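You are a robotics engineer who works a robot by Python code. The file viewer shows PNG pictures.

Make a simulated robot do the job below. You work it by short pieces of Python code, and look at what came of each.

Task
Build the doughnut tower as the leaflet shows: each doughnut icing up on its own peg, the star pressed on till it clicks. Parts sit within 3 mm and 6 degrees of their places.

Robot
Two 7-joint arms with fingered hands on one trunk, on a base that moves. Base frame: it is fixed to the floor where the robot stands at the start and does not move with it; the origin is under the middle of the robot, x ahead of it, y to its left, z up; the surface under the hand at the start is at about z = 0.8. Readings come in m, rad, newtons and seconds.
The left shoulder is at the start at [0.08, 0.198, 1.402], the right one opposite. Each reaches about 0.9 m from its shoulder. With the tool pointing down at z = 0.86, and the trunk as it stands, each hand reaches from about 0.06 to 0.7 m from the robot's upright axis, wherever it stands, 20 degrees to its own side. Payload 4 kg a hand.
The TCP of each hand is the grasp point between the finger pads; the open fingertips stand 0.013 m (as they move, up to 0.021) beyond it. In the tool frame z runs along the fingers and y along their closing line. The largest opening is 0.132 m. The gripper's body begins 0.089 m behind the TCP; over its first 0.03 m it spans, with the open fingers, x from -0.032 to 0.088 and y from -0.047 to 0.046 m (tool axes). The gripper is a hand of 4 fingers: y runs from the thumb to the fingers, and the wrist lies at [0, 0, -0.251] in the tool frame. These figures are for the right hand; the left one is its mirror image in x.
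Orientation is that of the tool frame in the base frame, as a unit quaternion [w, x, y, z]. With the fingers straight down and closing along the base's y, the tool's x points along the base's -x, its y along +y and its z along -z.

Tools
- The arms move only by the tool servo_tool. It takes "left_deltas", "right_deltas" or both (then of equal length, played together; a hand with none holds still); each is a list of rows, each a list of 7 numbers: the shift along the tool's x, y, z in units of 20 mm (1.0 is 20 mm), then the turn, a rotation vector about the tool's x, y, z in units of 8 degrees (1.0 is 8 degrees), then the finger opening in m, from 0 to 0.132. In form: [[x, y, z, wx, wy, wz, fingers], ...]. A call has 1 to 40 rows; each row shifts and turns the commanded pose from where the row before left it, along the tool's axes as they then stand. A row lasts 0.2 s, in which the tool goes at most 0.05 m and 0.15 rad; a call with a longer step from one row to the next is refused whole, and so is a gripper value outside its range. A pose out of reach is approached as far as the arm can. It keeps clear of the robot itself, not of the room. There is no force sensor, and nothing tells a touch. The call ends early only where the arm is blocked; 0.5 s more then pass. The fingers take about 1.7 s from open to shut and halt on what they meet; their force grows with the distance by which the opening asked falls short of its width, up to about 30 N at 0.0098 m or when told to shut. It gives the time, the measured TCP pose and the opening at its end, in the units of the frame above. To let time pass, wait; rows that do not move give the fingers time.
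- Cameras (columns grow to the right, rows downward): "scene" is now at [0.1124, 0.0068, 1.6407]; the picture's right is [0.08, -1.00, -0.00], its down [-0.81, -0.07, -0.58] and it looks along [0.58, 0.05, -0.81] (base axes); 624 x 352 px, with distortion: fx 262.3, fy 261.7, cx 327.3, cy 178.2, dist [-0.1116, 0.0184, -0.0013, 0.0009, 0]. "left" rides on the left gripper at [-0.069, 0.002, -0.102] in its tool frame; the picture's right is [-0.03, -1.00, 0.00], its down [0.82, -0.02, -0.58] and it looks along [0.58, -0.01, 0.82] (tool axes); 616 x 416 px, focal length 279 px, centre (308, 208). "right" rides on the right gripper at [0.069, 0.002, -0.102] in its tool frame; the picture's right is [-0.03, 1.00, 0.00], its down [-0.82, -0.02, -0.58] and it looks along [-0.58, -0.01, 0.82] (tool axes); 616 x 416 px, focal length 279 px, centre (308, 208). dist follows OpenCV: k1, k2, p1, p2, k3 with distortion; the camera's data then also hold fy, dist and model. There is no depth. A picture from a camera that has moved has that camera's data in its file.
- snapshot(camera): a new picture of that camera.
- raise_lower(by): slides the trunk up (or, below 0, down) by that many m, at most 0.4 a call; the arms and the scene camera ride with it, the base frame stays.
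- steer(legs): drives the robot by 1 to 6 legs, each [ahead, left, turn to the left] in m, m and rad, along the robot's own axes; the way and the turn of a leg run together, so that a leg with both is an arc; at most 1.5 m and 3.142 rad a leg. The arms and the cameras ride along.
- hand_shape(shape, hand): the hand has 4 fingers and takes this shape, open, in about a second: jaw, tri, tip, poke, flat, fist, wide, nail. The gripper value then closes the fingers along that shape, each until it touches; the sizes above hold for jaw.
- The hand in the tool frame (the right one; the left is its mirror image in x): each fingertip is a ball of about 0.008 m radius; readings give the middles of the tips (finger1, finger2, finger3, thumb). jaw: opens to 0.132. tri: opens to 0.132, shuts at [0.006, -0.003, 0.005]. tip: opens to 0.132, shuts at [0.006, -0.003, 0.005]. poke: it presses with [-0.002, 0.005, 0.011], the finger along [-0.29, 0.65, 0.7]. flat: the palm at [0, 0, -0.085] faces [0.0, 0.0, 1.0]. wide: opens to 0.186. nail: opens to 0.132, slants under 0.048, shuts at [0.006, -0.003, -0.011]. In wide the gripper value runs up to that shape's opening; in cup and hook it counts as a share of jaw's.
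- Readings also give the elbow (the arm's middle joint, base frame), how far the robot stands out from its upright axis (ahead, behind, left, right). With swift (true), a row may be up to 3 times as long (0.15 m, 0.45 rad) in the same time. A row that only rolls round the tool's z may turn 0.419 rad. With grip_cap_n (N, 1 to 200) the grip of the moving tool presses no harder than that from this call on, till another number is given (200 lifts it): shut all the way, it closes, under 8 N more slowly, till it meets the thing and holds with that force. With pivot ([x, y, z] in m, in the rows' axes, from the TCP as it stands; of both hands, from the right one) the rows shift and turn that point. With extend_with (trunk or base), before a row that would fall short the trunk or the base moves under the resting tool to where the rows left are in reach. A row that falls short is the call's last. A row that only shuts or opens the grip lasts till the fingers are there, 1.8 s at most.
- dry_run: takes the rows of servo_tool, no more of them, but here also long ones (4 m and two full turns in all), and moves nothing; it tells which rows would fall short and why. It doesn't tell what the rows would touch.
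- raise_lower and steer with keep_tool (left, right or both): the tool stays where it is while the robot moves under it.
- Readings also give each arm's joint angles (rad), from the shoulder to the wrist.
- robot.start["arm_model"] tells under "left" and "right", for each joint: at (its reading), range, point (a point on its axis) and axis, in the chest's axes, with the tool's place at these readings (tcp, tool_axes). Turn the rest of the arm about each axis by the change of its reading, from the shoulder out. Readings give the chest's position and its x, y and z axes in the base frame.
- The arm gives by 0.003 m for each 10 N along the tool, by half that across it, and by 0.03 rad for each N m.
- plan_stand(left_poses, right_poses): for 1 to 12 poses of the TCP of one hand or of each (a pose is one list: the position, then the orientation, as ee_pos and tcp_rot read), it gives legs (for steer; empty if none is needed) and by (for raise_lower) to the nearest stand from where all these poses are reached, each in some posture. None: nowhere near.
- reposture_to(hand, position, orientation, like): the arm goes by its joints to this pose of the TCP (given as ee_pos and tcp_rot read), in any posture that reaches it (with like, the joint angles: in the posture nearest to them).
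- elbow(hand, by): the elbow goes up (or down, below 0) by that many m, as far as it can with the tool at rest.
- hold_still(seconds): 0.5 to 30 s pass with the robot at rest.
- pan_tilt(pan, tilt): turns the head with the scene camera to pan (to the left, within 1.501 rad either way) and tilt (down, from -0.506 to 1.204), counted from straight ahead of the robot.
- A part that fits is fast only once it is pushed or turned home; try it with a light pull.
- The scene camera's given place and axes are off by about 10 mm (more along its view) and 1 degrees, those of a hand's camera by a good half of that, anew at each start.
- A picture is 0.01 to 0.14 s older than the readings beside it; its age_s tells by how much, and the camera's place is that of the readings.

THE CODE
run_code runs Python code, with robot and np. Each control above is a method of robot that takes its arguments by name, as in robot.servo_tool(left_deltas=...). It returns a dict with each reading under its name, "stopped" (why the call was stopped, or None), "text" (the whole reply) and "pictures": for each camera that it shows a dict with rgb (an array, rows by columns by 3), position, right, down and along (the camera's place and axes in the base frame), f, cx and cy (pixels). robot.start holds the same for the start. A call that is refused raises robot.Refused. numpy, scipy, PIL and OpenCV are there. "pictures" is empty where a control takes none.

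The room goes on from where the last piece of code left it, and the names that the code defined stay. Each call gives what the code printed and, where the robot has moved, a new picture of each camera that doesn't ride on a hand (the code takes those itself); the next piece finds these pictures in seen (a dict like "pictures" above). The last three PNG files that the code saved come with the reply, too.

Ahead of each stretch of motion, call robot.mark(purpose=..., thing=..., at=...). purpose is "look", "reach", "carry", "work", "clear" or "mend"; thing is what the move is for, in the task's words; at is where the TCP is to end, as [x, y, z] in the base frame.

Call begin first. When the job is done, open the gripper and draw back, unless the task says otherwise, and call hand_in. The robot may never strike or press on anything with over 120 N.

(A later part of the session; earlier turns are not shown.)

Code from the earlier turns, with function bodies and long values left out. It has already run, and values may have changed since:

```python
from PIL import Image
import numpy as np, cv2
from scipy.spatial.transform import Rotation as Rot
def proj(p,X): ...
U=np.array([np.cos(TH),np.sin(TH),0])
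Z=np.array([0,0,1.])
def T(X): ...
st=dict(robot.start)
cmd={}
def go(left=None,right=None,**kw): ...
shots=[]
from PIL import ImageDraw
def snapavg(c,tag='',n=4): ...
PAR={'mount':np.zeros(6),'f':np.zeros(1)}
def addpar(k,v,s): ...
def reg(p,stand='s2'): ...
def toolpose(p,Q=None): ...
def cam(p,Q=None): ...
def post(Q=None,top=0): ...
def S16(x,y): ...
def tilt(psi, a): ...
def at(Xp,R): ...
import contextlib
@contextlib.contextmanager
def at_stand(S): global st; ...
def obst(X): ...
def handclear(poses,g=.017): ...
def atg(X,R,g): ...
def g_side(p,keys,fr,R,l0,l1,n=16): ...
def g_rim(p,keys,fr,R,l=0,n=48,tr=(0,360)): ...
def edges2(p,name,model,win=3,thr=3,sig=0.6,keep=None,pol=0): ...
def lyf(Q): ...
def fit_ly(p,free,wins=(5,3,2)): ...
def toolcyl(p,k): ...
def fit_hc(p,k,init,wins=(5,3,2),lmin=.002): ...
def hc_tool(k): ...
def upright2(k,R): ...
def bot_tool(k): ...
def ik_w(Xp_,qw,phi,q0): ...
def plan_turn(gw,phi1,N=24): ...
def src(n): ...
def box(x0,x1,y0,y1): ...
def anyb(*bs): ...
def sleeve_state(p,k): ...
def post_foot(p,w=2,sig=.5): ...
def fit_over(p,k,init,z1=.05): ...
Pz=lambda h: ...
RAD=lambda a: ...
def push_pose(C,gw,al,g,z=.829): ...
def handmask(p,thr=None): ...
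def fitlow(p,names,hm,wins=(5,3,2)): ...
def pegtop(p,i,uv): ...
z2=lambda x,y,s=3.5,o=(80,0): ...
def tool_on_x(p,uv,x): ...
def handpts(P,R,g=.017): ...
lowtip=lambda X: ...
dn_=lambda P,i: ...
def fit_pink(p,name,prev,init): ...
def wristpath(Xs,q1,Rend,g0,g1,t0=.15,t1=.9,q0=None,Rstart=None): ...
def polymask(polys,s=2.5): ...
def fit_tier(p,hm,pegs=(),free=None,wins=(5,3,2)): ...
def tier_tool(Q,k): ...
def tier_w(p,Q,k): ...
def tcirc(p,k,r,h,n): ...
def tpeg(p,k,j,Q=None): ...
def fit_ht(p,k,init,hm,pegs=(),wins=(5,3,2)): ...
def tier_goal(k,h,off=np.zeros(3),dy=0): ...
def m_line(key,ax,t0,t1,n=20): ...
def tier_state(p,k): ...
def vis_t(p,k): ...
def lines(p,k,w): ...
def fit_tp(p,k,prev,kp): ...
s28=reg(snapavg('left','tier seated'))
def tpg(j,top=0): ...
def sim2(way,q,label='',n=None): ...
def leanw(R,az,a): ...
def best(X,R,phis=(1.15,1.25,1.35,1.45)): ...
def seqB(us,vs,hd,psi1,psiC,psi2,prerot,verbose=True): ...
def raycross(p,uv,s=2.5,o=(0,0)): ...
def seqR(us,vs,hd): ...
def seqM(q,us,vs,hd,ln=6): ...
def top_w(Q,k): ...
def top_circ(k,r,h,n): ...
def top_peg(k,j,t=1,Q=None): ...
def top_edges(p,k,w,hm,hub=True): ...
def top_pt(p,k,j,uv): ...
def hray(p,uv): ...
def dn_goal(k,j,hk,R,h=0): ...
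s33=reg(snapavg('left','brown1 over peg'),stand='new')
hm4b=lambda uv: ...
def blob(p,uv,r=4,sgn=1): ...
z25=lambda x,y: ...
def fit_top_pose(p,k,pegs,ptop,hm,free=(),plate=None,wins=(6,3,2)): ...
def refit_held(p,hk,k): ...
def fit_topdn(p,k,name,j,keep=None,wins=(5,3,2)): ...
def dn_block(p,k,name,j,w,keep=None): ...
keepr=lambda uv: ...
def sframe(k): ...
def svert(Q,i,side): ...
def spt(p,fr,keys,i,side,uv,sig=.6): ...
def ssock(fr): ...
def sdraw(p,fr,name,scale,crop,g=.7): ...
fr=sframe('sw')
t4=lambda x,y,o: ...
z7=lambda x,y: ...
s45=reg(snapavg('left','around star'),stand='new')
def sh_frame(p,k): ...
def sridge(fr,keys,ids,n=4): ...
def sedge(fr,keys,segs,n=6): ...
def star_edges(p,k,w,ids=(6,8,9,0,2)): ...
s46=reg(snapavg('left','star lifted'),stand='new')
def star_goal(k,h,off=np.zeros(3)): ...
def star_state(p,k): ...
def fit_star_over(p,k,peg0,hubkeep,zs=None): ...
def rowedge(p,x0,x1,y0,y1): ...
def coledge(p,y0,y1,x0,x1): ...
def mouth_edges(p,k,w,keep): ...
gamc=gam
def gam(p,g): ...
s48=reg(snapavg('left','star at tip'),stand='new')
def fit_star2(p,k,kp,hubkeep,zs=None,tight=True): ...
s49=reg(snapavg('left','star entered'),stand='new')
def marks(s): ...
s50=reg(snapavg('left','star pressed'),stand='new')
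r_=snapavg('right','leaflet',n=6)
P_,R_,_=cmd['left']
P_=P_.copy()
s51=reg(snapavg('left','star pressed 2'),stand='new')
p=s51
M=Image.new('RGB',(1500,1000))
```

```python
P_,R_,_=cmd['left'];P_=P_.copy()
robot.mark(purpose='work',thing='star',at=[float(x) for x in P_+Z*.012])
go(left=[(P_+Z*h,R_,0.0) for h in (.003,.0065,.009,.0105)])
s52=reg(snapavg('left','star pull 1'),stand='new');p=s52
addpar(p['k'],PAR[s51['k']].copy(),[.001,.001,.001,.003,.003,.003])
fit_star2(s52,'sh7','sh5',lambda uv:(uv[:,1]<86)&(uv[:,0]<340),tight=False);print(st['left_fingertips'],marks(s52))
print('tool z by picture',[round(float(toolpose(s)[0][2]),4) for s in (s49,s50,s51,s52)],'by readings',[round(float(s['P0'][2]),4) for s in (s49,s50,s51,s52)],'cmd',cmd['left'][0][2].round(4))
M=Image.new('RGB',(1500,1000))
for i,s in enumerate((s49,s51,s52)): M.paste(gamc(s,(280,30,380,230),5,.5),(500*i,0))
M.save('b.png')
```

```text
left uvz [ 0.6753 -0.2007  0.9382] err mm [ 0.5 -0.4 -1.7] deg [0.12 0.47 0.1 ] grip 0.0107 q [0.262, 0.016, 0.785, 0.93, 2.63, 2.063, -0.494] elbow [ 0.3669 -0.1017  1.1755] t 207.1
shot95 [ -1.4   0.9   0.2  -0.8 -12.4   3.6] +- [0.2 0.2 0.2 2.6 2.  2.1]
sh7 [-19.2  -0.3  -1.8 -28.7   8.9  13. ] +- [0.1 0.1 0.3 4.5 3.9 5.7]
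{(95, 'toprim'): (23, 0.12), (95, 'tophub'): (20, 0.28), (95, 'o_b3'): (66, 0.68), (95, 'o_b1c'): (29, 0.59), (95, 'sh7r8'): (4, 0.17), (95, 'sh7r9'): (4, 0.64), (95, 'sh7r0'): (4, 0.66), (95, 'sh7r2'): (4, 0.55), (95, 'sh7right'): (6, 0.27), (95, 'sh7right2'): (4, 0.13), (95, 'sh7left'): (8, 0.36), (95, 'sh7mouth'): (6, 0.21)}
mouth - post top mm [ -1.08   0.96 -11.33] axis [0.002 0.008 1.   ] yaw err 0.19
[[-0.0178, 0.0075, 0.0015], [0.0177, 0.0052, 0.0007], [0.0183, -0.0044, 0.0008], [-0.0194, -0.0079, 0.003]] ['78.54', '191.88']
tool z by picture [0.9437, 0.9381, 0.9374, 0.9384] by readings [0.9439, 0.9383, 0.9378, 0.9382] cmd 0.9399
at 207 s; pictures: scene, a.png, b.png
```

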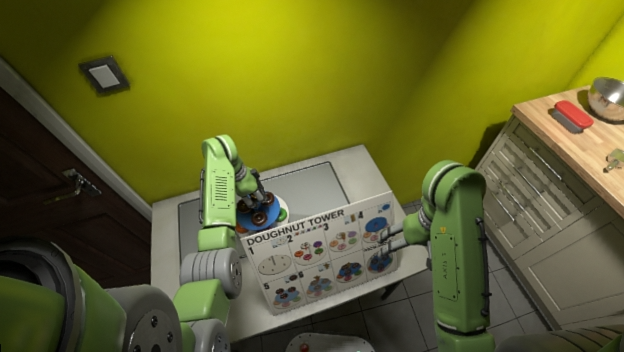

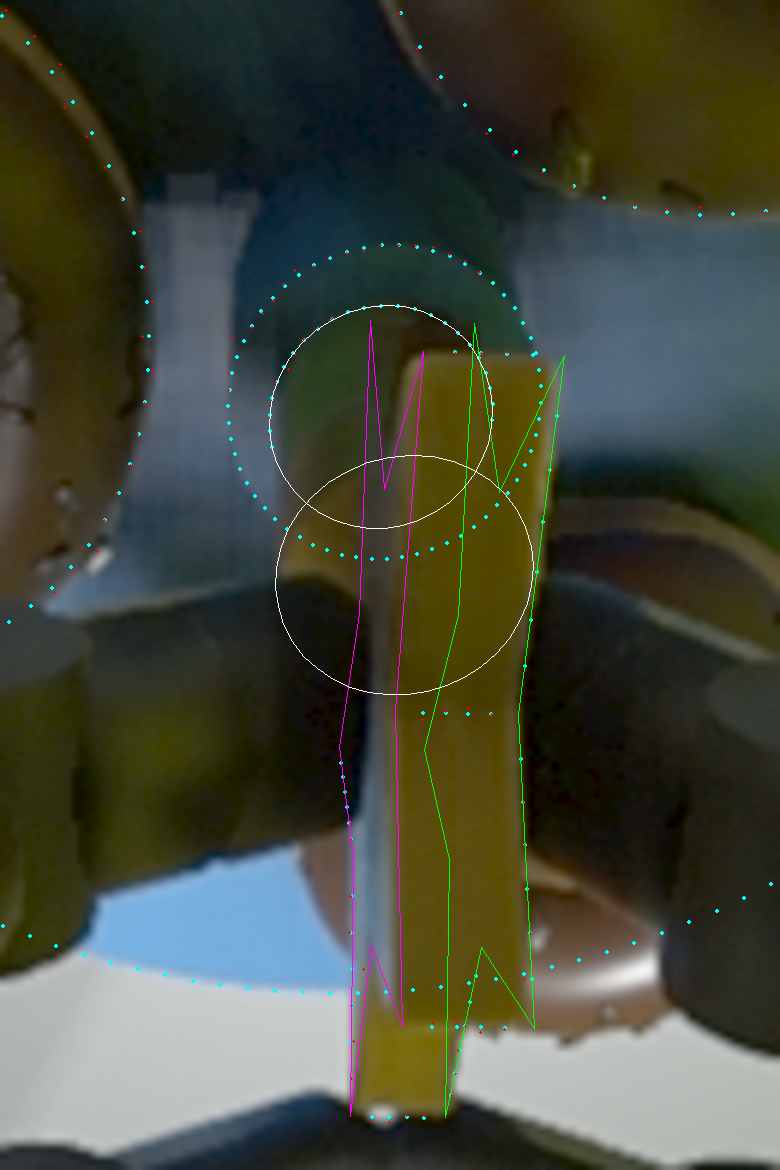

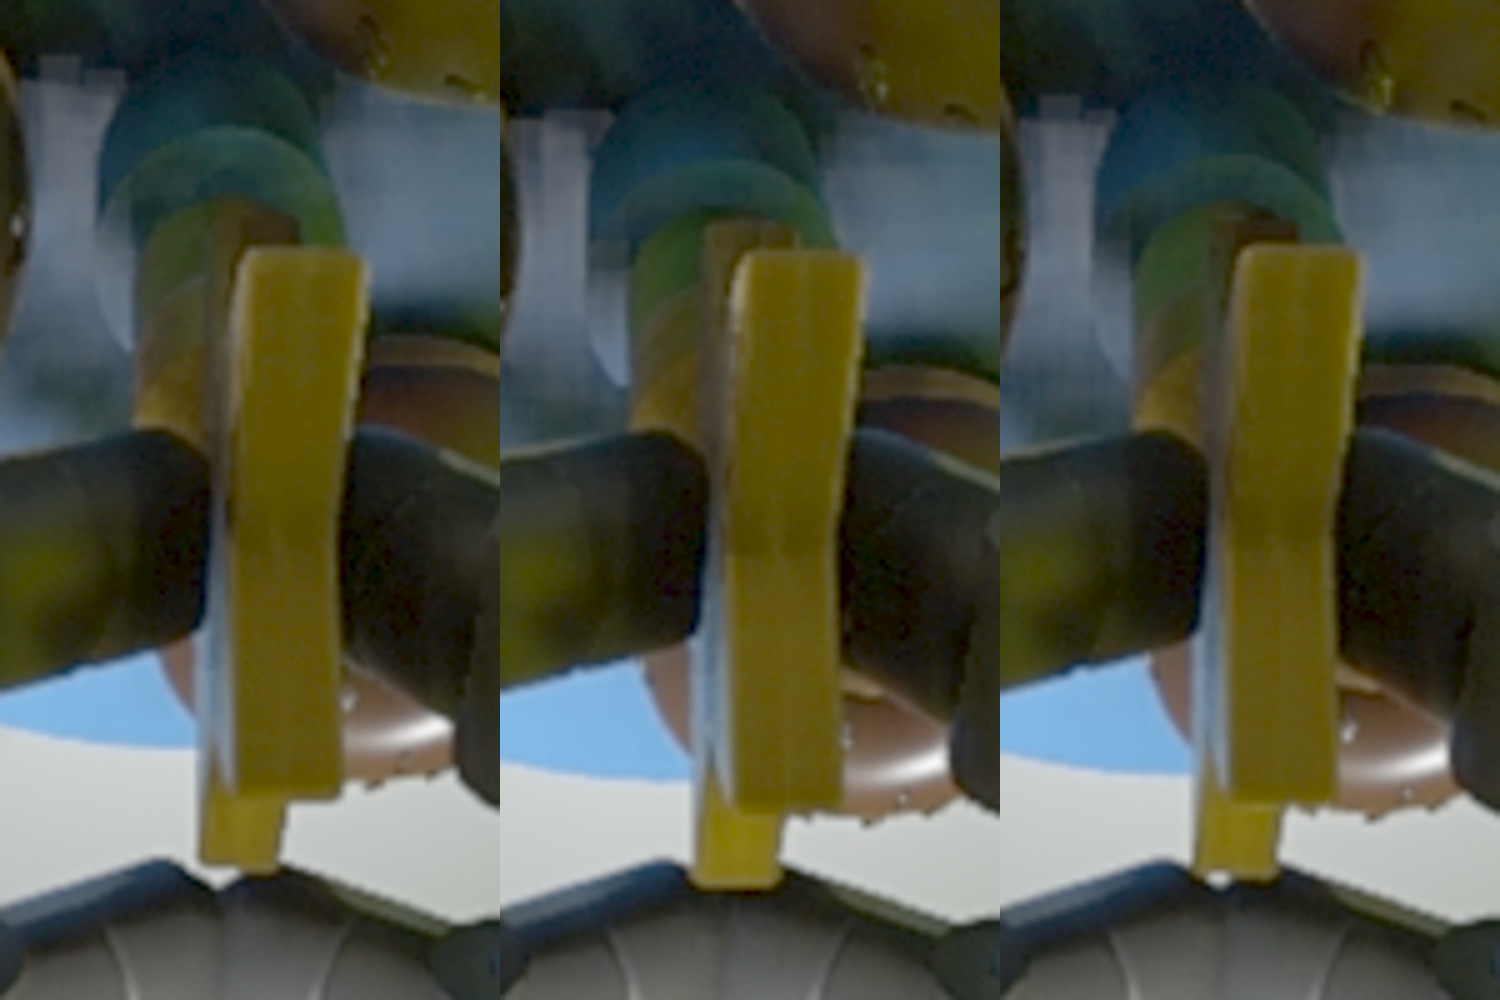

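```python
P_,R_,_=cmd['left'];P_=P_.copy()
go(left=[(P_+Z*h,R_,0.0) for h in (.0009,.0018)])
s53=reg(snapavg('left','star pull 2'),stand='new');p=s53
addpar(p['k'],PAR[s51['k']].copy(),[.001,.001,.001,.003,.003,.003])
fit_star2(s53,'sh8','sh7',lambda uv:(uv[:,1]<86)&(uv[:,0]<340),tight=False);print(st['left_fingertips'],marks(s53))
print('tool z by picture',[round(float(toolpose(s)[0][2]),4) for s in (s49,s50,s51,s52,s53)],'by readings',[round(float(s['P0'][2]),4) for s in (s49,s50,s51,s52,s53)],'cmd',cmd['left'][0][2].round(4))
M=Image.new('RGB',(1500,1000))
for i,s in enumerate((s51,s52,s53)): M.paste(gamc(s,(280,30,380,230),5,.5),(500*i,0))
M.save('b.png')
D=np.stack([s52['rgb'].mean(2),s53['rgb'].mean(2),s53['rgb'].mean(2)],-1);Image.fromarray((255*(D/255)**.6).astype(np.uint8)).resize((1540,1040),Image.BICUBIC).save('c.png')
```

```text
left uvz [ 0.676  -0.2013  0.9401] err mm [ 1.1 -1.1 -1.6] deg [-0.21  0.51  0.03] grip 0.0108 q [0.262, 0.009, 0.789, 0.934, 2.632, 2.068, -0.497] elbow [ 0.3665 -0.0966  1.1744] t 207.8
shot96 [ -1.9   0.9  -1.2  -0.8 -11.4   3.6] +- [0.2 0.2 0.2 2.6 2.  2.2]
sh8 [-19.2  -0.3  -1.6 -30.3  10.3   5.3] +- [0.1 0.1 0.3 4.7 3.9 6.5]
{(96, 'toprim'): (24, 0.07), (96, 'tophub'): (20, 0.26), (96, 'o_b3'): (65, 0.59), (96, 'o_b1c'): (27, 0.57), (96, 'sh8r8'): (4, 0.19), (96, 'sh8r9'): (4, 0.53), (96, 'sh8r0'): (4, 0.43), (96, 'sh8r2'): (4, 0.85), (96, 'sh8right'): (7, 0.36), (96, 'sh8right2'): (4, 0.33), (96, 'sh8left'): (8, 0.27), (96, 'sh8mouth'): (6, 0.48)}
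mouth - post top mm [ -1.42   0.73 -10.81] axis [0.007  0.0126 0.9999] yaw err 0.54
[[-0.0178, 0.0075, 0.0015], [0.0177, 0.0052, 0.0007], [0.0183, -0.0044, 0.0008], [-0.0194, -0.0079, 0.003]] ['78.43', '190.46']
tool z by picture [0.9437, 0.9381, 0.9374, 0.9384, 0.9392] by readings [0.9439, 0.9383, 0.9378, 0.9382, 0.9404] cmd 0.9417
at 208 s; pictures: scene, a.png, b.png, c.png
```

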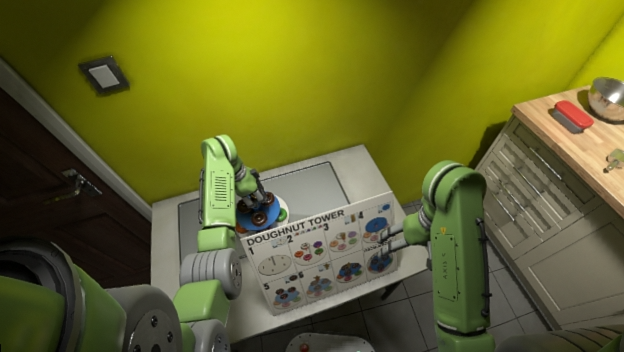

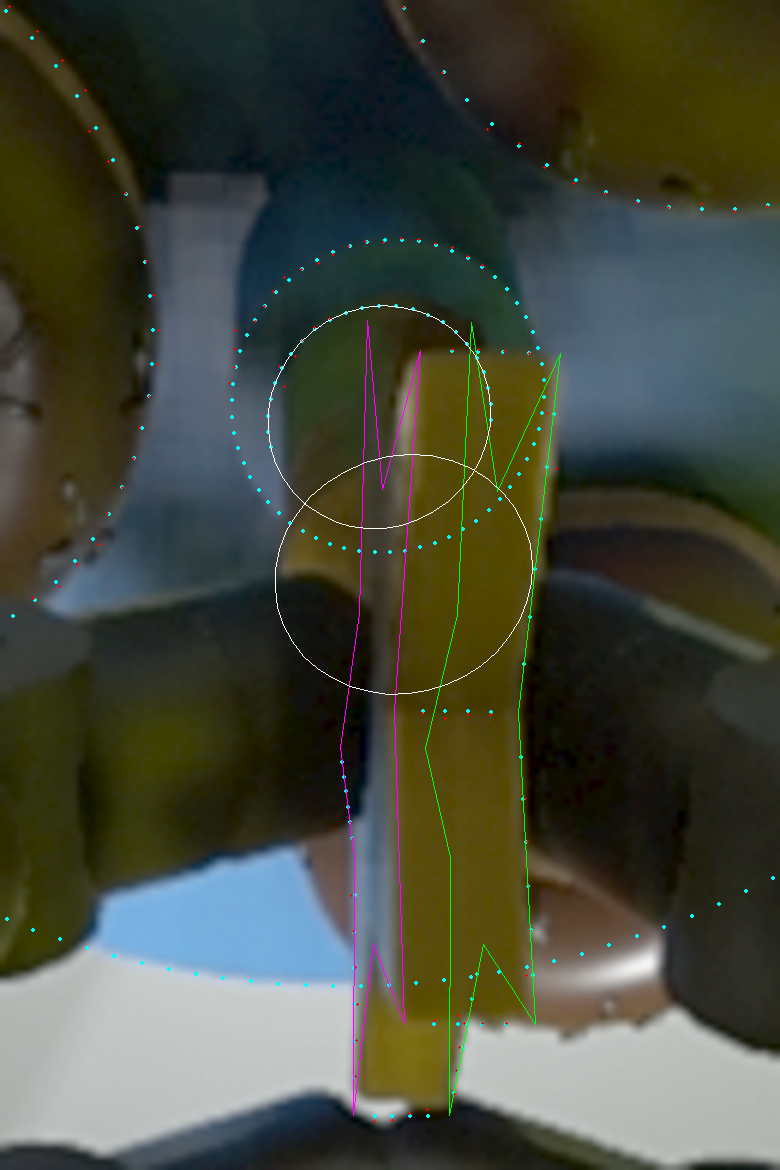

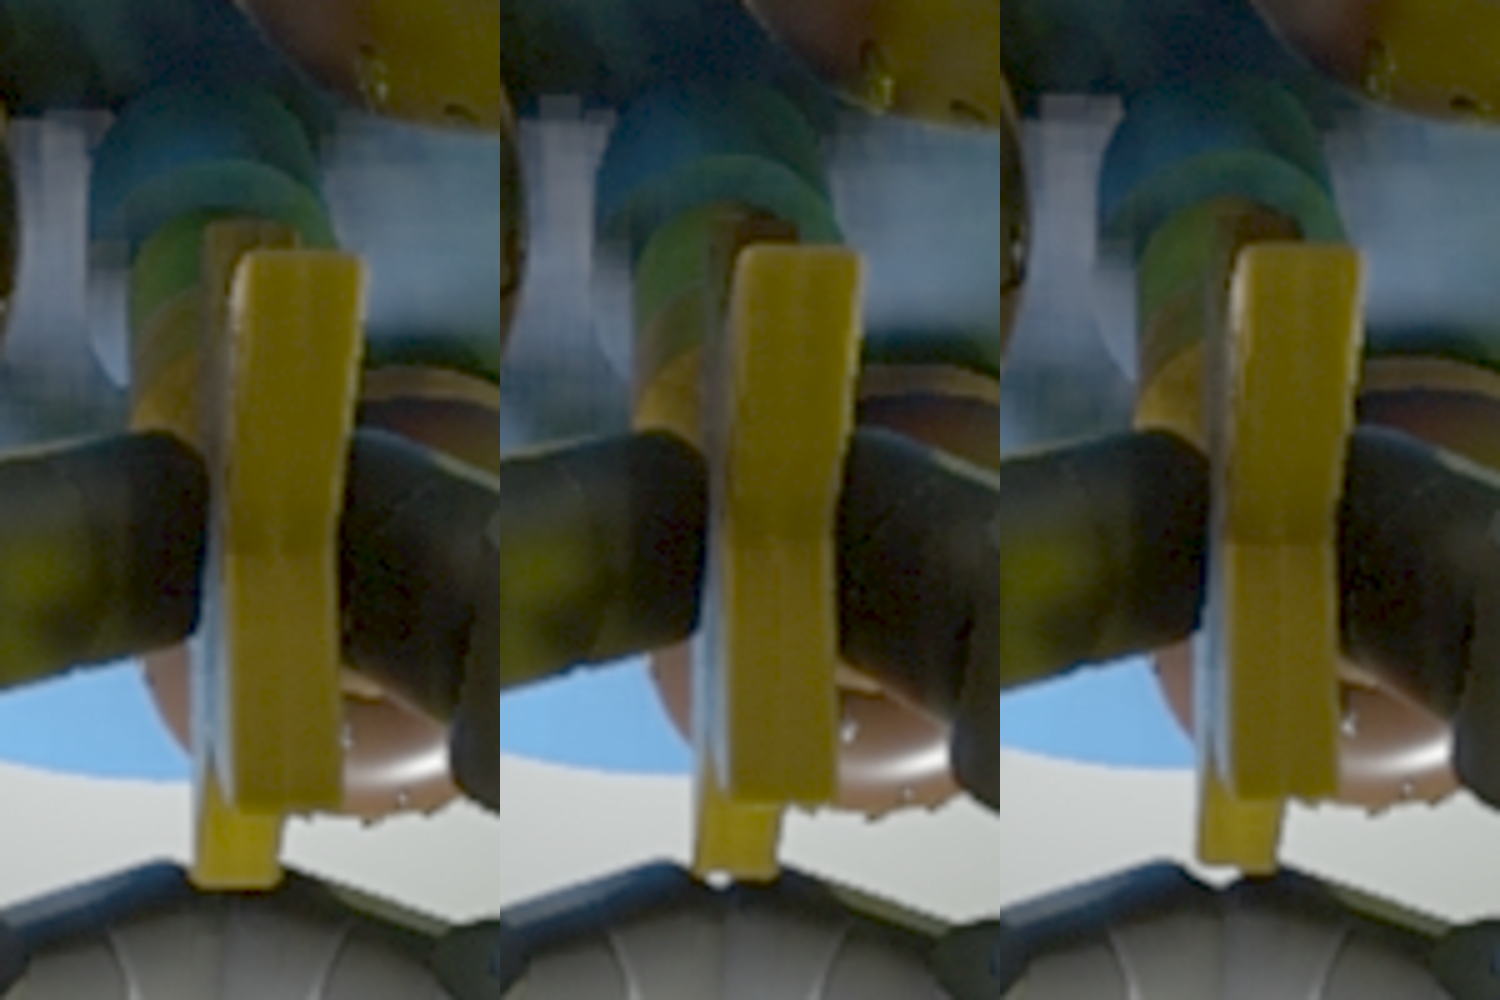

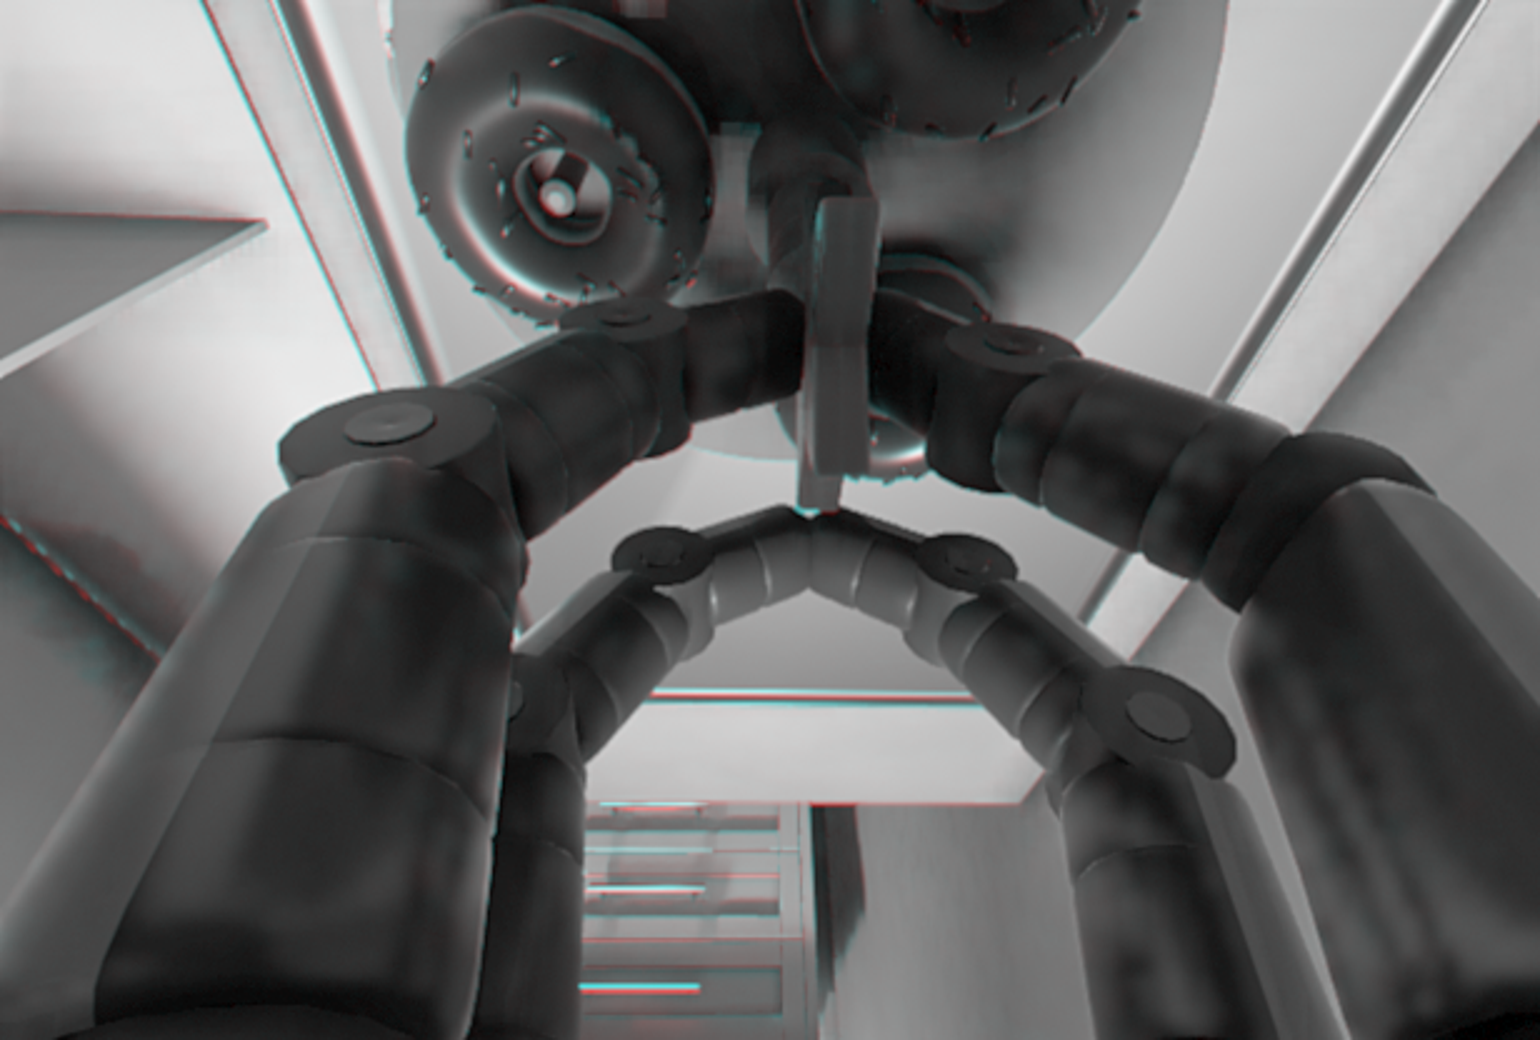

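```python
from scipy.ndimage import gaussian_filter as gf
S_=[s49,s50,s51,s52,s53];n_=['entered','15N','27N','pull1','pull2']
cur=snapavg('left','pull avg',n=10)['rgb']
M=Image.new('RGB',(1500,900))
for i,s in enumerate(S_):
    im=s['rgb'] if s is not s53 else ((cur.astype(float)*10+s['rgb']*4.)/14)
    a=gf(im.astype(float),(.6,.6,0))[50:110,295:355];a=np.clip((a/ np.percentile(a[:,:35],97))**.8,0,1)
    M.paste(Image.fromarray((a*255).astype(np.uint8)).resize((450,450),Image.BICUBIC),(500*(i%3),450*(i//3)))
    # hub's rim (brightness step) and socket's mouth (blue falls off), along columns left of the star's leg
    out=[]
    for x in (313,316,319):
        c=np.sqrt(gf(im.astype(float),(.7,1.,0))[50:90,x]);g1=np.diff(c[:,1]);bl=np.diff(c[:,0]-c[:,2])
        def pk(g,lo,hi): j=lo+g[lo:hi].argmax();return 50.5+j+.5*(g[j-1]-g[j+1])/(g[j-1]-2*g[j]+g[j+1])
        out.append((round(pk(g1,3,17),1),round(pk(bl,18,32),1)))
    print(n_[i],out,'gap',np.mean([b-a for a,b in out]).round(2))
M.save('a.png')
```

```text
entered [(np.float64(57.9), np.float64(72.5)), (np.float64(56.5), np.float64(71.3)), (np.float64(55.4), np.float64(70.2))] gap 14.73
15N [(np.float64(55.8), np.float64(73.8)), (np.float64(55.6), np.float64(72.4)), (np.float64(56.4), np.float64(71.5))] gap 16.63
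27N [(np.float64(53.1), np.float64(74.3)), (np.float64(62.3), np.float64(72.9)), (np.float64(61.1), np.float64(71.6))] gap 14.1
pull1 [(np.float64(56.1), np.float64(74.4)), (np.float64(57.0), np.float64(71.7)), (np.float64(56.2), np.float64(70.8))] gap 15.87
pull2 [(np.float64(61.6), np.float64(73.5)), (np.float64(60.8), np.float64(71.4)), (np.float64(60.2), np.float64(70.1))] gap 10.8
at 208 s; pictures: a.png
```

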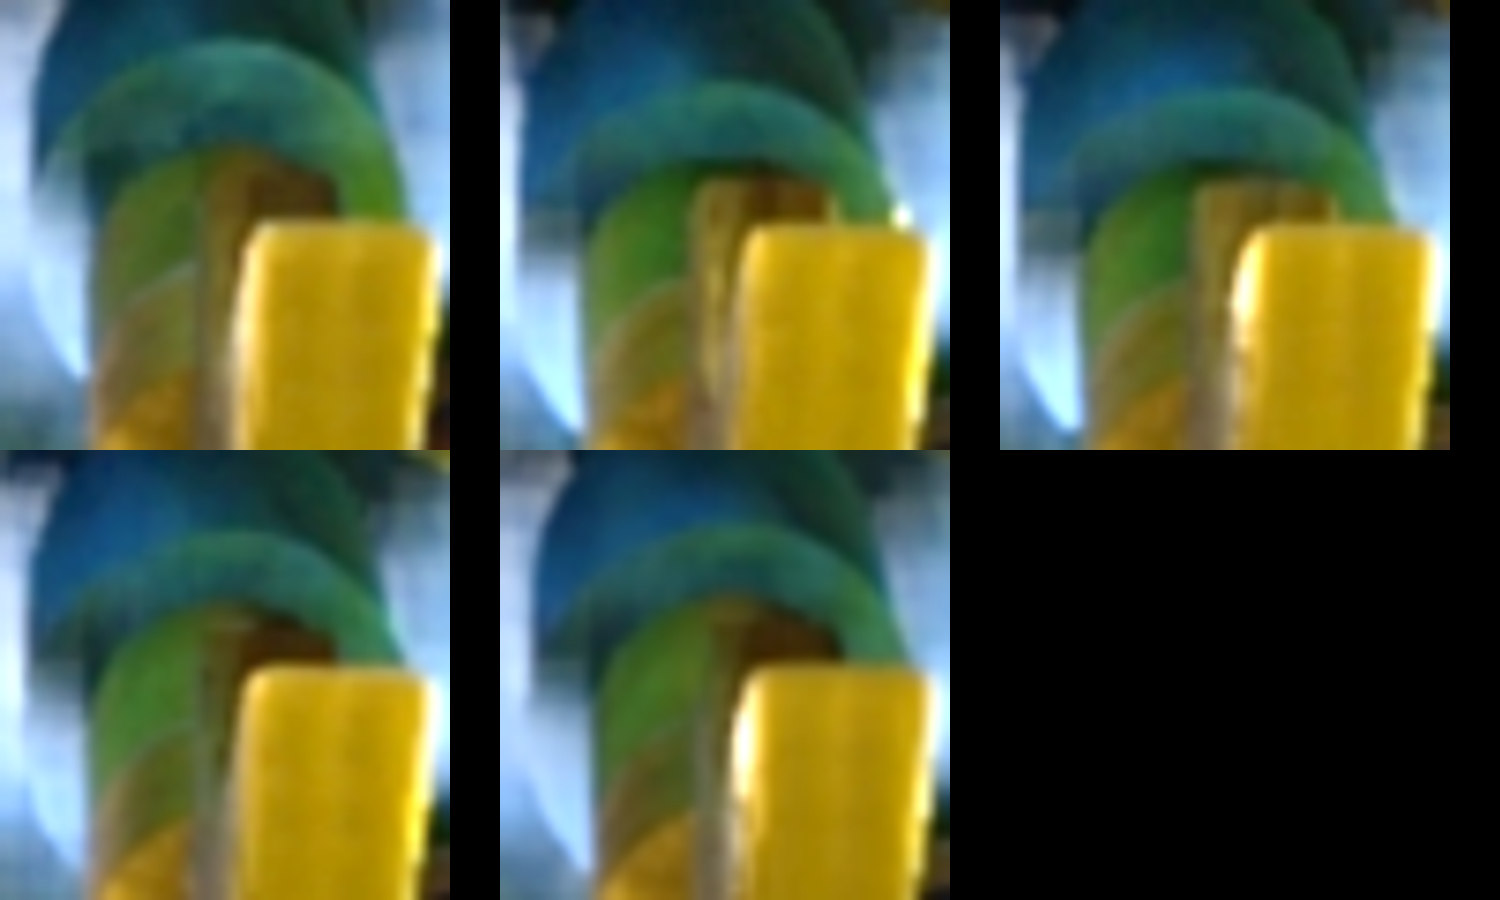

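```python
P_,R_,_=cmd['left'];P_=P_.copy()
go(left=[(P_+Z*h,R_,0.0) for h in (.0011,.0022)])
s54=reg(snapavg('left','star pull 3',n=12),stand='new');p=s54
addpar(p['k'],PAR[s51['k']].copy(),[.001,.001,.001,.003,.003,.003])
fit_star2(s54,'sh9','sh8',lambda uv:(uv[:,1]<86)&(uv[:,0]<340),tight=False);print(st['left_fingertips'],marks(s54))
print('tool z by picture',[round(float(toolpose(s)[0][2]),4) for s in (s51,s52,s53,s54)],'by readings',[round(float(s['P0'][2]),4) for s in (s51,s52,s53,s54)],'cmd',cmd['left'][0][2].round(4))
def gaps(S_):
    M=Image.new('RGB',(1500,900))
    for i,s in enumerate(S_):
        im=s['rgb'];a=gf(im.astype(float),(.6,.6,0))[50:110,295:355];a=np.clip((a/ np.percentile(a[:,:35],97))**.8,0,1)
        M.paste(Image.fromarray((a*255).astype(np.uint8)).resize((450,450),Image.BICUBIC),(500*(i%3),450*(i//3)))
    M.save('b.png')
gaps([s49,s51,s52,s53,s54])
D=np.stack([s53['rgb'].mean(2),s54['rgb'].mean(2),s54['rgb'].mean(2)],-1);Image.fromarray((255*(D/255)**.6).astype(np.uint8)).resize((1540,1040),Image.BICUBIC).save('c.png')
```

```text
left uvz [ 0.677  -0.2023  0.9426] err mm [ 2.1 -2.1 -1.3] deg [-0.14  0.42  0.04] grip 0.0108 q [0.262, 0.009, 0.798, 0.935, 2.625, 2.08, -0.503] elbow [ 0.37   -0.1005  1.1755] t 208.6
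shot98 [ -2.2   1.4   0.2  -1.  -10.5   3.8] +- [0.2 0.2 0.2 2.5 1.9 2.2]
sh9 [-19.2  -0.4  -1.6 -35.2  -4.6   1.5] +- [0.1 0.1 0.3 4.1 3.4 5.9]
{(98, 'toprim'): (26, 0.08), (98, 'tophub'): (22, 0.17), (98, 'o_b3'): (60, 0.59), (98, 'o_b1c'): (26, 0.5), (98, 'sh9r8'): (4, 0.09), (98, 'sh9r9'): (4, 1.38), (98, 'sh9r0'): (4, 0.37), (98, 'sh9r2'): (4, 0.86), (98, 'sh9right'): (7, 0.39), (98, 'sh9right2'): (4, 0.15), (98, 'sh9left'): (8, 0.2), (98, 'sh9mouth'): (7, 0.17)}
mouth - post top mm [-1.35  0.6  -6.57] axis [ 0.0121 -0.0024  0.9999] yaw err 0.75
[[-0.0178, 0.0075, 0.0015], [0.0177, 0.0052, 0.0007], [0.0183, -0.0044, 0.0008], [-0.0194, -0.0079, 0.003]] ['79.45', '190.79']
tool z by picture [0.9374, 0.9384, 0.9392, 0.9435] by readings [0.9378, 0.9382, 0.9404, 0.9433] cmd 0.9439
at 209 s; pictures: scene, a.png, b.png, c.png
```

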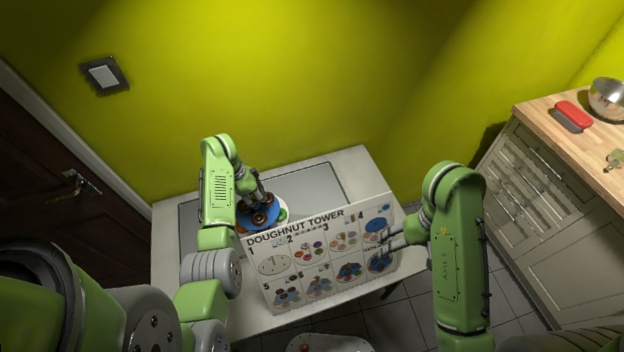

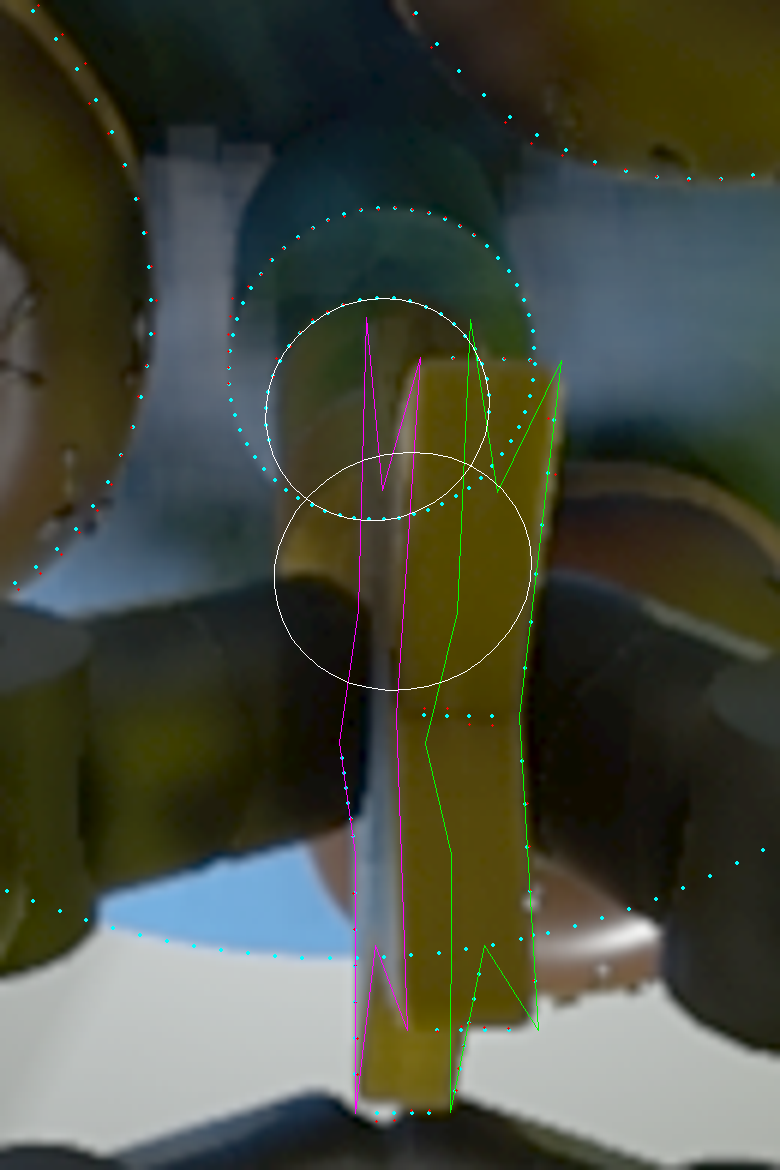

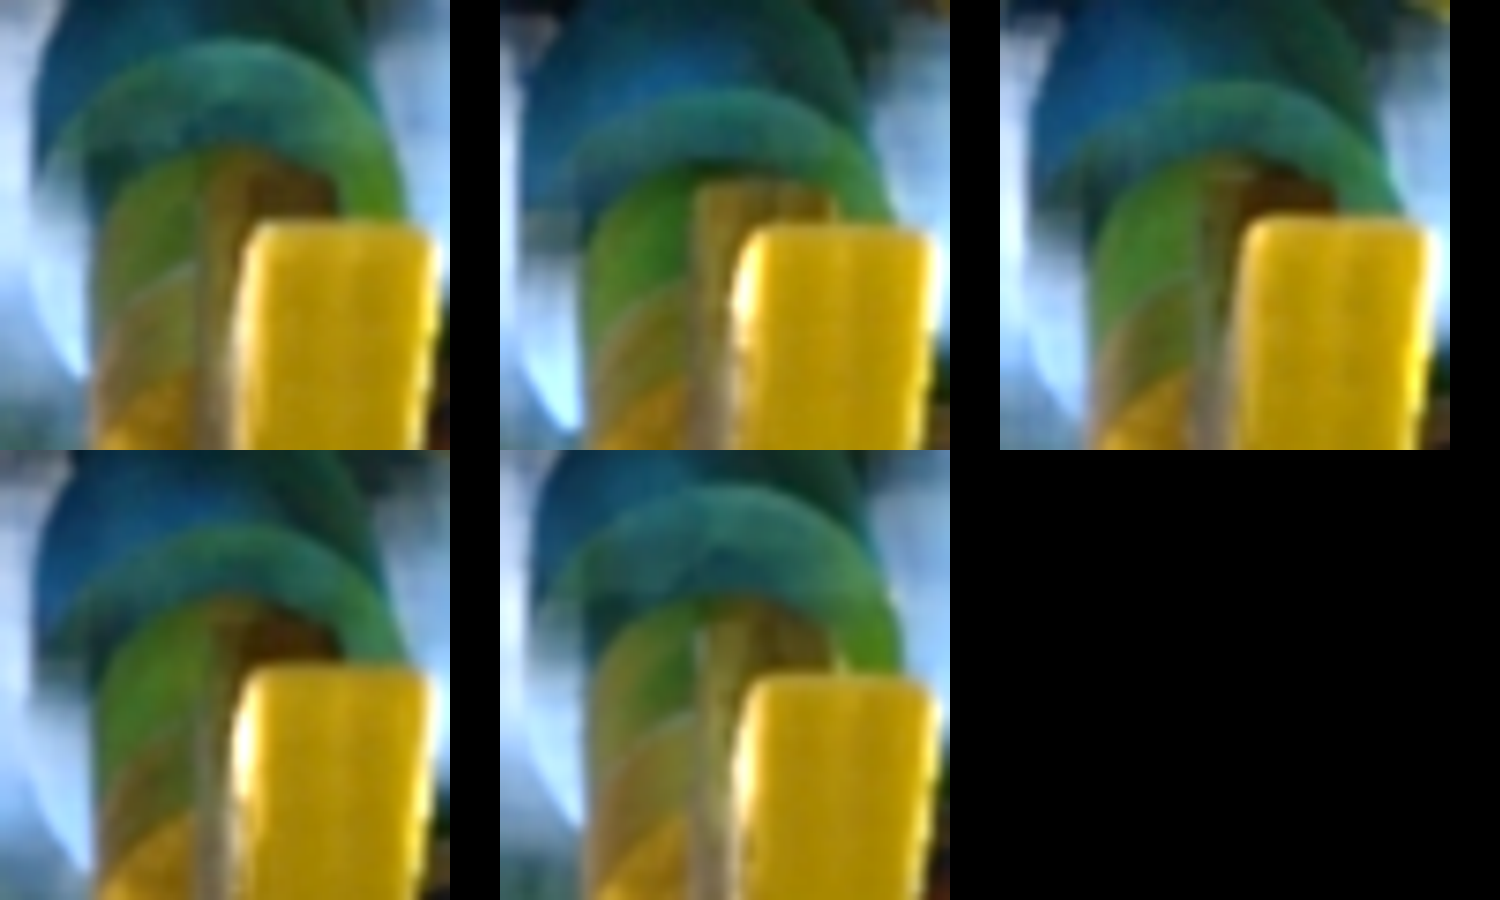

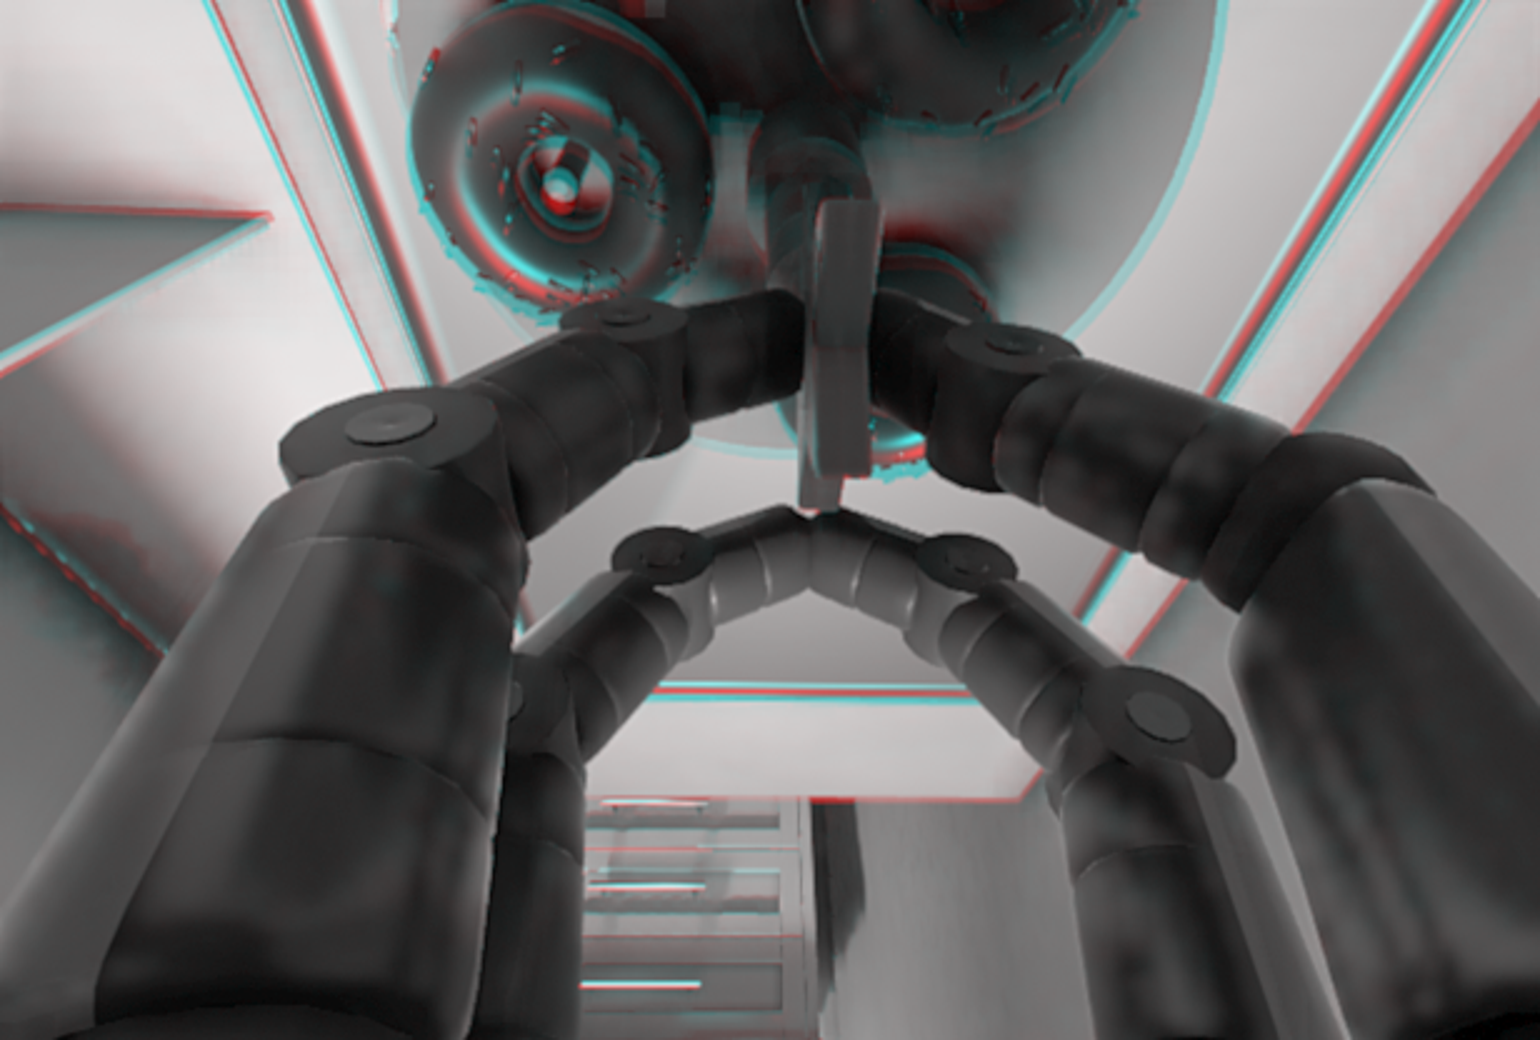

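```python
for s in (s49,s51,s52,s53,s54): P_,R_=toolpose(s);print(s['tag'],T(P_),np.degrees(T(Rot.from_matrix(R_@cmd['left'][1].T).as_rotvec())).round(2))
print('cmd',T(cmd['left'][0]))
P_,R_,_=cmd['left'];P_=P_.copy()
robot.mark(purpose='mend',thing='star',at=[float(x) for x in P_+Z*.0095])
go(left=[(P_+Z*h,R_,0.0) for h in (.003,.007,.0095)])
s55=reg(snapavg('left','star clear',n=8),stand='new');p=s55
addpar(p['k'],PAR[s48['k']].copy(),[.001,.001,.001,.003,.003,.003])
addpar('shx',PAR['sh3']+np.array([-.0002,0,-.001,0,0,0]),1)
fit_star2(s55,'sh10','shx',lambda uv:uv[:,1]<78,tight=False);print(marks(s55));star_state(s55,'shx')
M=Image.new('RGB',(1000,1000))
for i,s in enumerate((s48,s55)): M.paste(gamc(s,(280,30,380,230),5,.5),(500*i,0))
M.save('b.png')
```

```text
star entered [ 0.6739 -0.2001  0.9437] [-0.34 -0.23 -0.1 ]
star pressed 2 [ 0.6744 -0.2     0.9374] [ 0.15 -0.77  0.23]
star pull 1 [ 0.6743 -0.1998  0.9384] [-0.16 -0.22  0.24]
star pull 2 [ 0.6741 -0.1998  0.9392] [-0.34 -0.11  0.17]
star pull 3 [ 0.6744 -0.2004  0.9435] [-0.33 -0.14  0.21]
cmd [ 0.6749 -0.2003  0.9439]
left uvz [ 0.675  -0.2028  0.9516] err mm [ 0.1 -2.6 -1.8] deg [-0.14  0.42  0.04] grip 0.0108 q [0.262, 0.003, 0.819, 0.939, 2.608, 2.11, -0.515] elbow [ 0.3667 -0.1     1.1761] t 209.4
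shot99 [-1.3  2.2  0.1 -0.8 -8.7 -1.7] +- [0.1 0.2 0.2 2.5 1.8 2.3]
sh10 [-18.8  -0.6  -1.2 -29.2  -2.7  12.5] +- [0.1 0.1 0.3 4.3 4.1 4.8]
{(99, 'toprim'): (28, 0.12), (99, 'tophub'): (33, 0.19), (99, 'o_b3'): (61, 0.65), (99, 'o_b1c'): (24, 0.78), (99, 'sh10r8'): (4, 0.13), (99, 'sh10r9'): (4, 0.86), (99, 'sh10r0'): (4, 0.52), (99, 'sh10r2'): (4, 0.97), (99, 'sh10right'): (7, 0.59), (99, 'sh10right2'): (4, 0.08), (99, 'sh10left'): (8, 0.22), (99, 'sh10mouth'): (6, 0.25)}
mouth - post top mm [-0.76 -0.02  1.55] axis [ 0.0052 -0.0012  1.    ] yaw err -0.11
['80.71', '190.81']
mouth - post top mm [-0.32  0.08  1.81] axis [-0.0013  0.0053  1.    ] yaw err -0.09
at 209 s; pictures: scene, a.png, b.png
```

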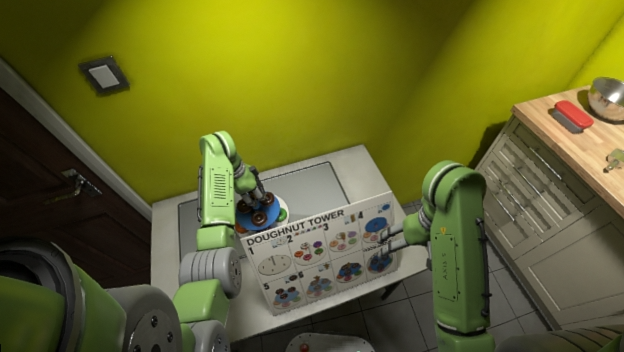

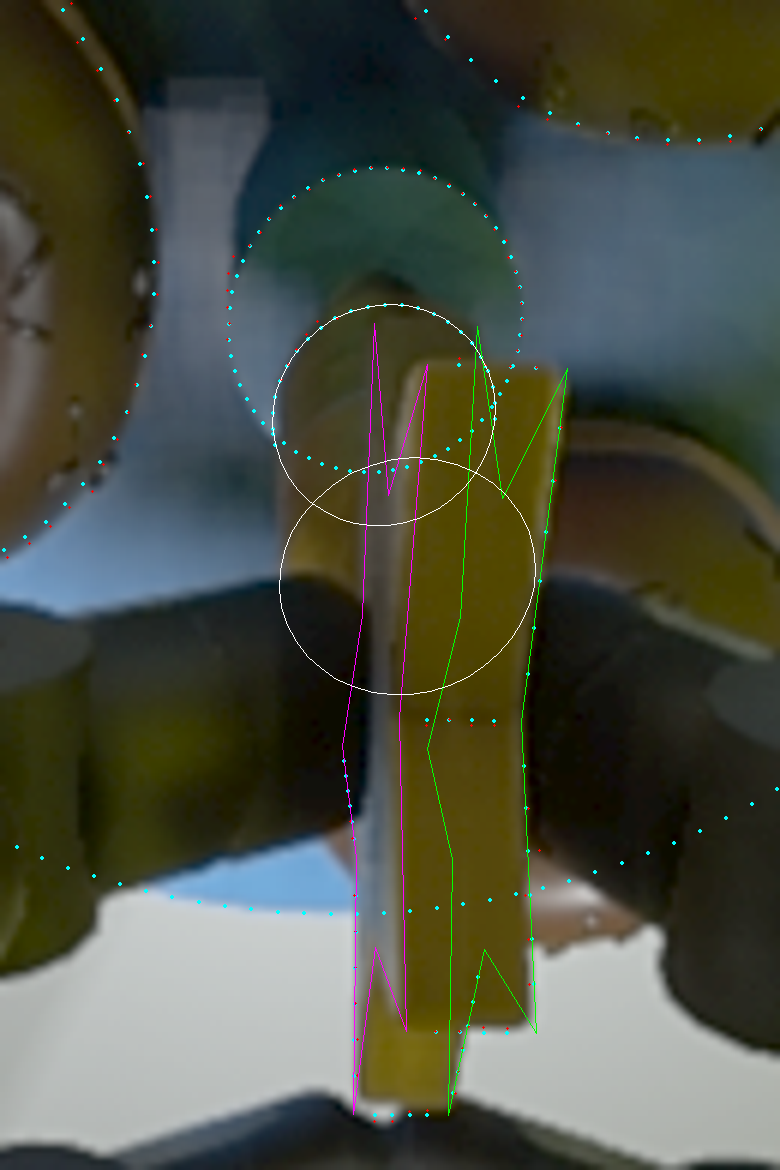

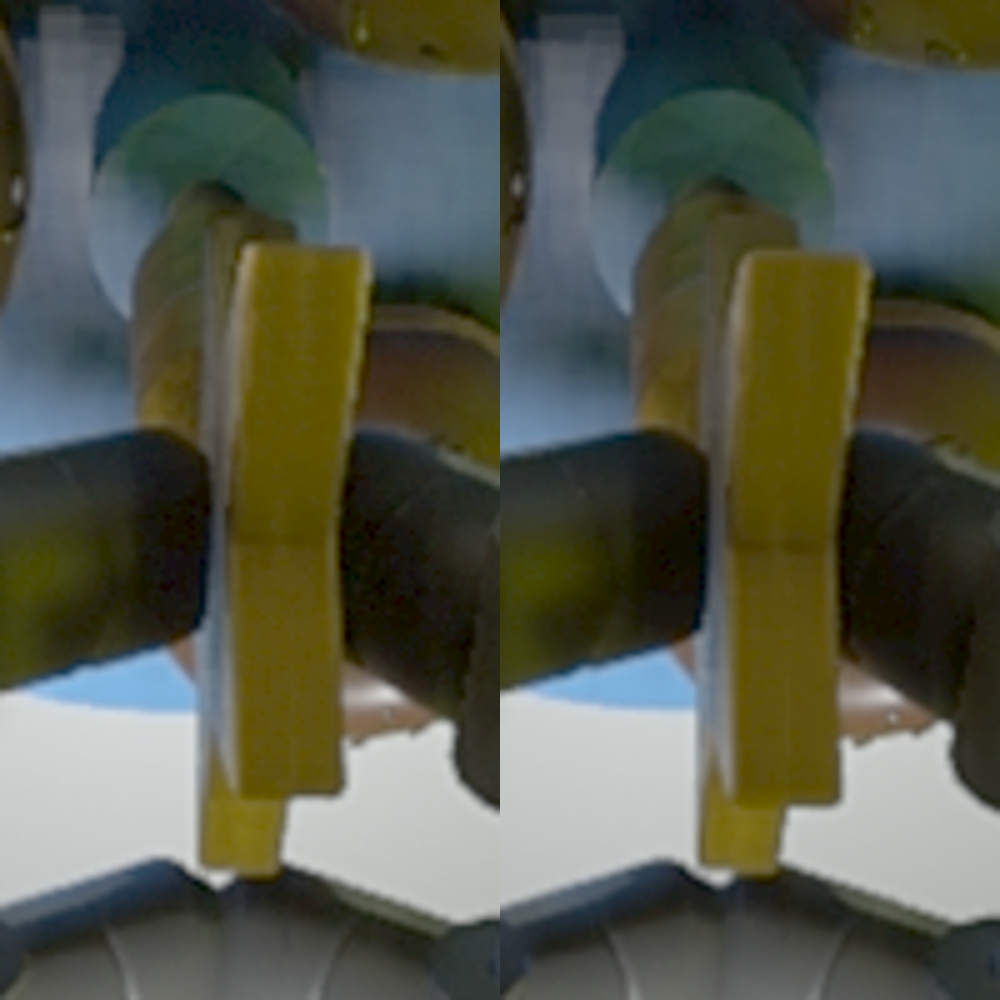

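```python
P_,R_,_=cmd['left'];Pxy=P_*[1,1,0]+U*.0002
robot.mark(purpose='work',thing='star',at=[float(x) for x in Pxy+Z*.937])
LOG=[]
def step(zs,tag):
    go(left=[(Pxy+Z*z,R_,0.0) for z in zs]);s=reg(snapavg('left',tag,n=8),stand='new')
    addpar(s['k'],PAR[s51['k']].copy(),[.001,.001,.001,.003,.003,.003]);k='sh_%d'%s['id']
    with contextlib.redirect_stdout(io.StringIO()): m=fit_star2(s,k,'sh9',lambda uv:(uv[:,1]<84)&(uv[:,0]<340),tight=False)
    z=toolpose(s)[0][2];print('   cmd %.4f tool %.4f lag %+.1f mouth %.1f'%(zs[-1],z,(z-zs[-1])*1000,(m-post(top=1))[2]*1000),marks(s));LOG.append(s);return s
import io
step([.9515,.9495,.947,.944,.9415,.9402],'in a')
step([.9385],'in b');step([.9367],'in c')
gaps([s54]+LOG+[s50,s51])
```

```text
left uvz [ 0.676  -0.2024  0.9395] err mm [ 1.  -2.1 -0.7] deg [-0.05  0.49  0.03] grip 0.0108 q [0.262, 0.012, 0.785, 0.935, 2.63, 2.066, -0.496] elbow [ 0.3663 -0.0989  1.1768] t 211.0
   cmd 0.9402 tool 0.9398 lag -0.4 mouth -10.4 ['82.09', '191.04']
left uvz [ 0.6751 -0.2012  0.9398] err mm [ 0.  -1.   1.3] deg [-0.05  0.49  0.03] grip 0.0108 q [0.262, 0.014, 0.784, 0.934, 2.632, 2.065, -0.496] elbow [ 0.3659 -0.1012  1.1746] t 211.5
   cmd 0.9385 tool 0.9388 lag +0.3 mouth -11.2 ['78.62', '191.12']
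left uvz [ 0.6752 -0.2013  0.9394] err mm [ 0.1 -1.1  2.7] deg [0.18 0.39 0.2 ] grip 0.0109 q [0.262, 0.014, 0.78, 0.934, 2.634, 2.059, -0.494] elbow [ 0.3678 -0.0993  1.1716] t 211.9
   cmd 0.9367 tool 0.9384 lag +1.7 mouth -11.3 ['78.57', '191.57']
at 212 s; pictures: scene, a.png, b.png
```

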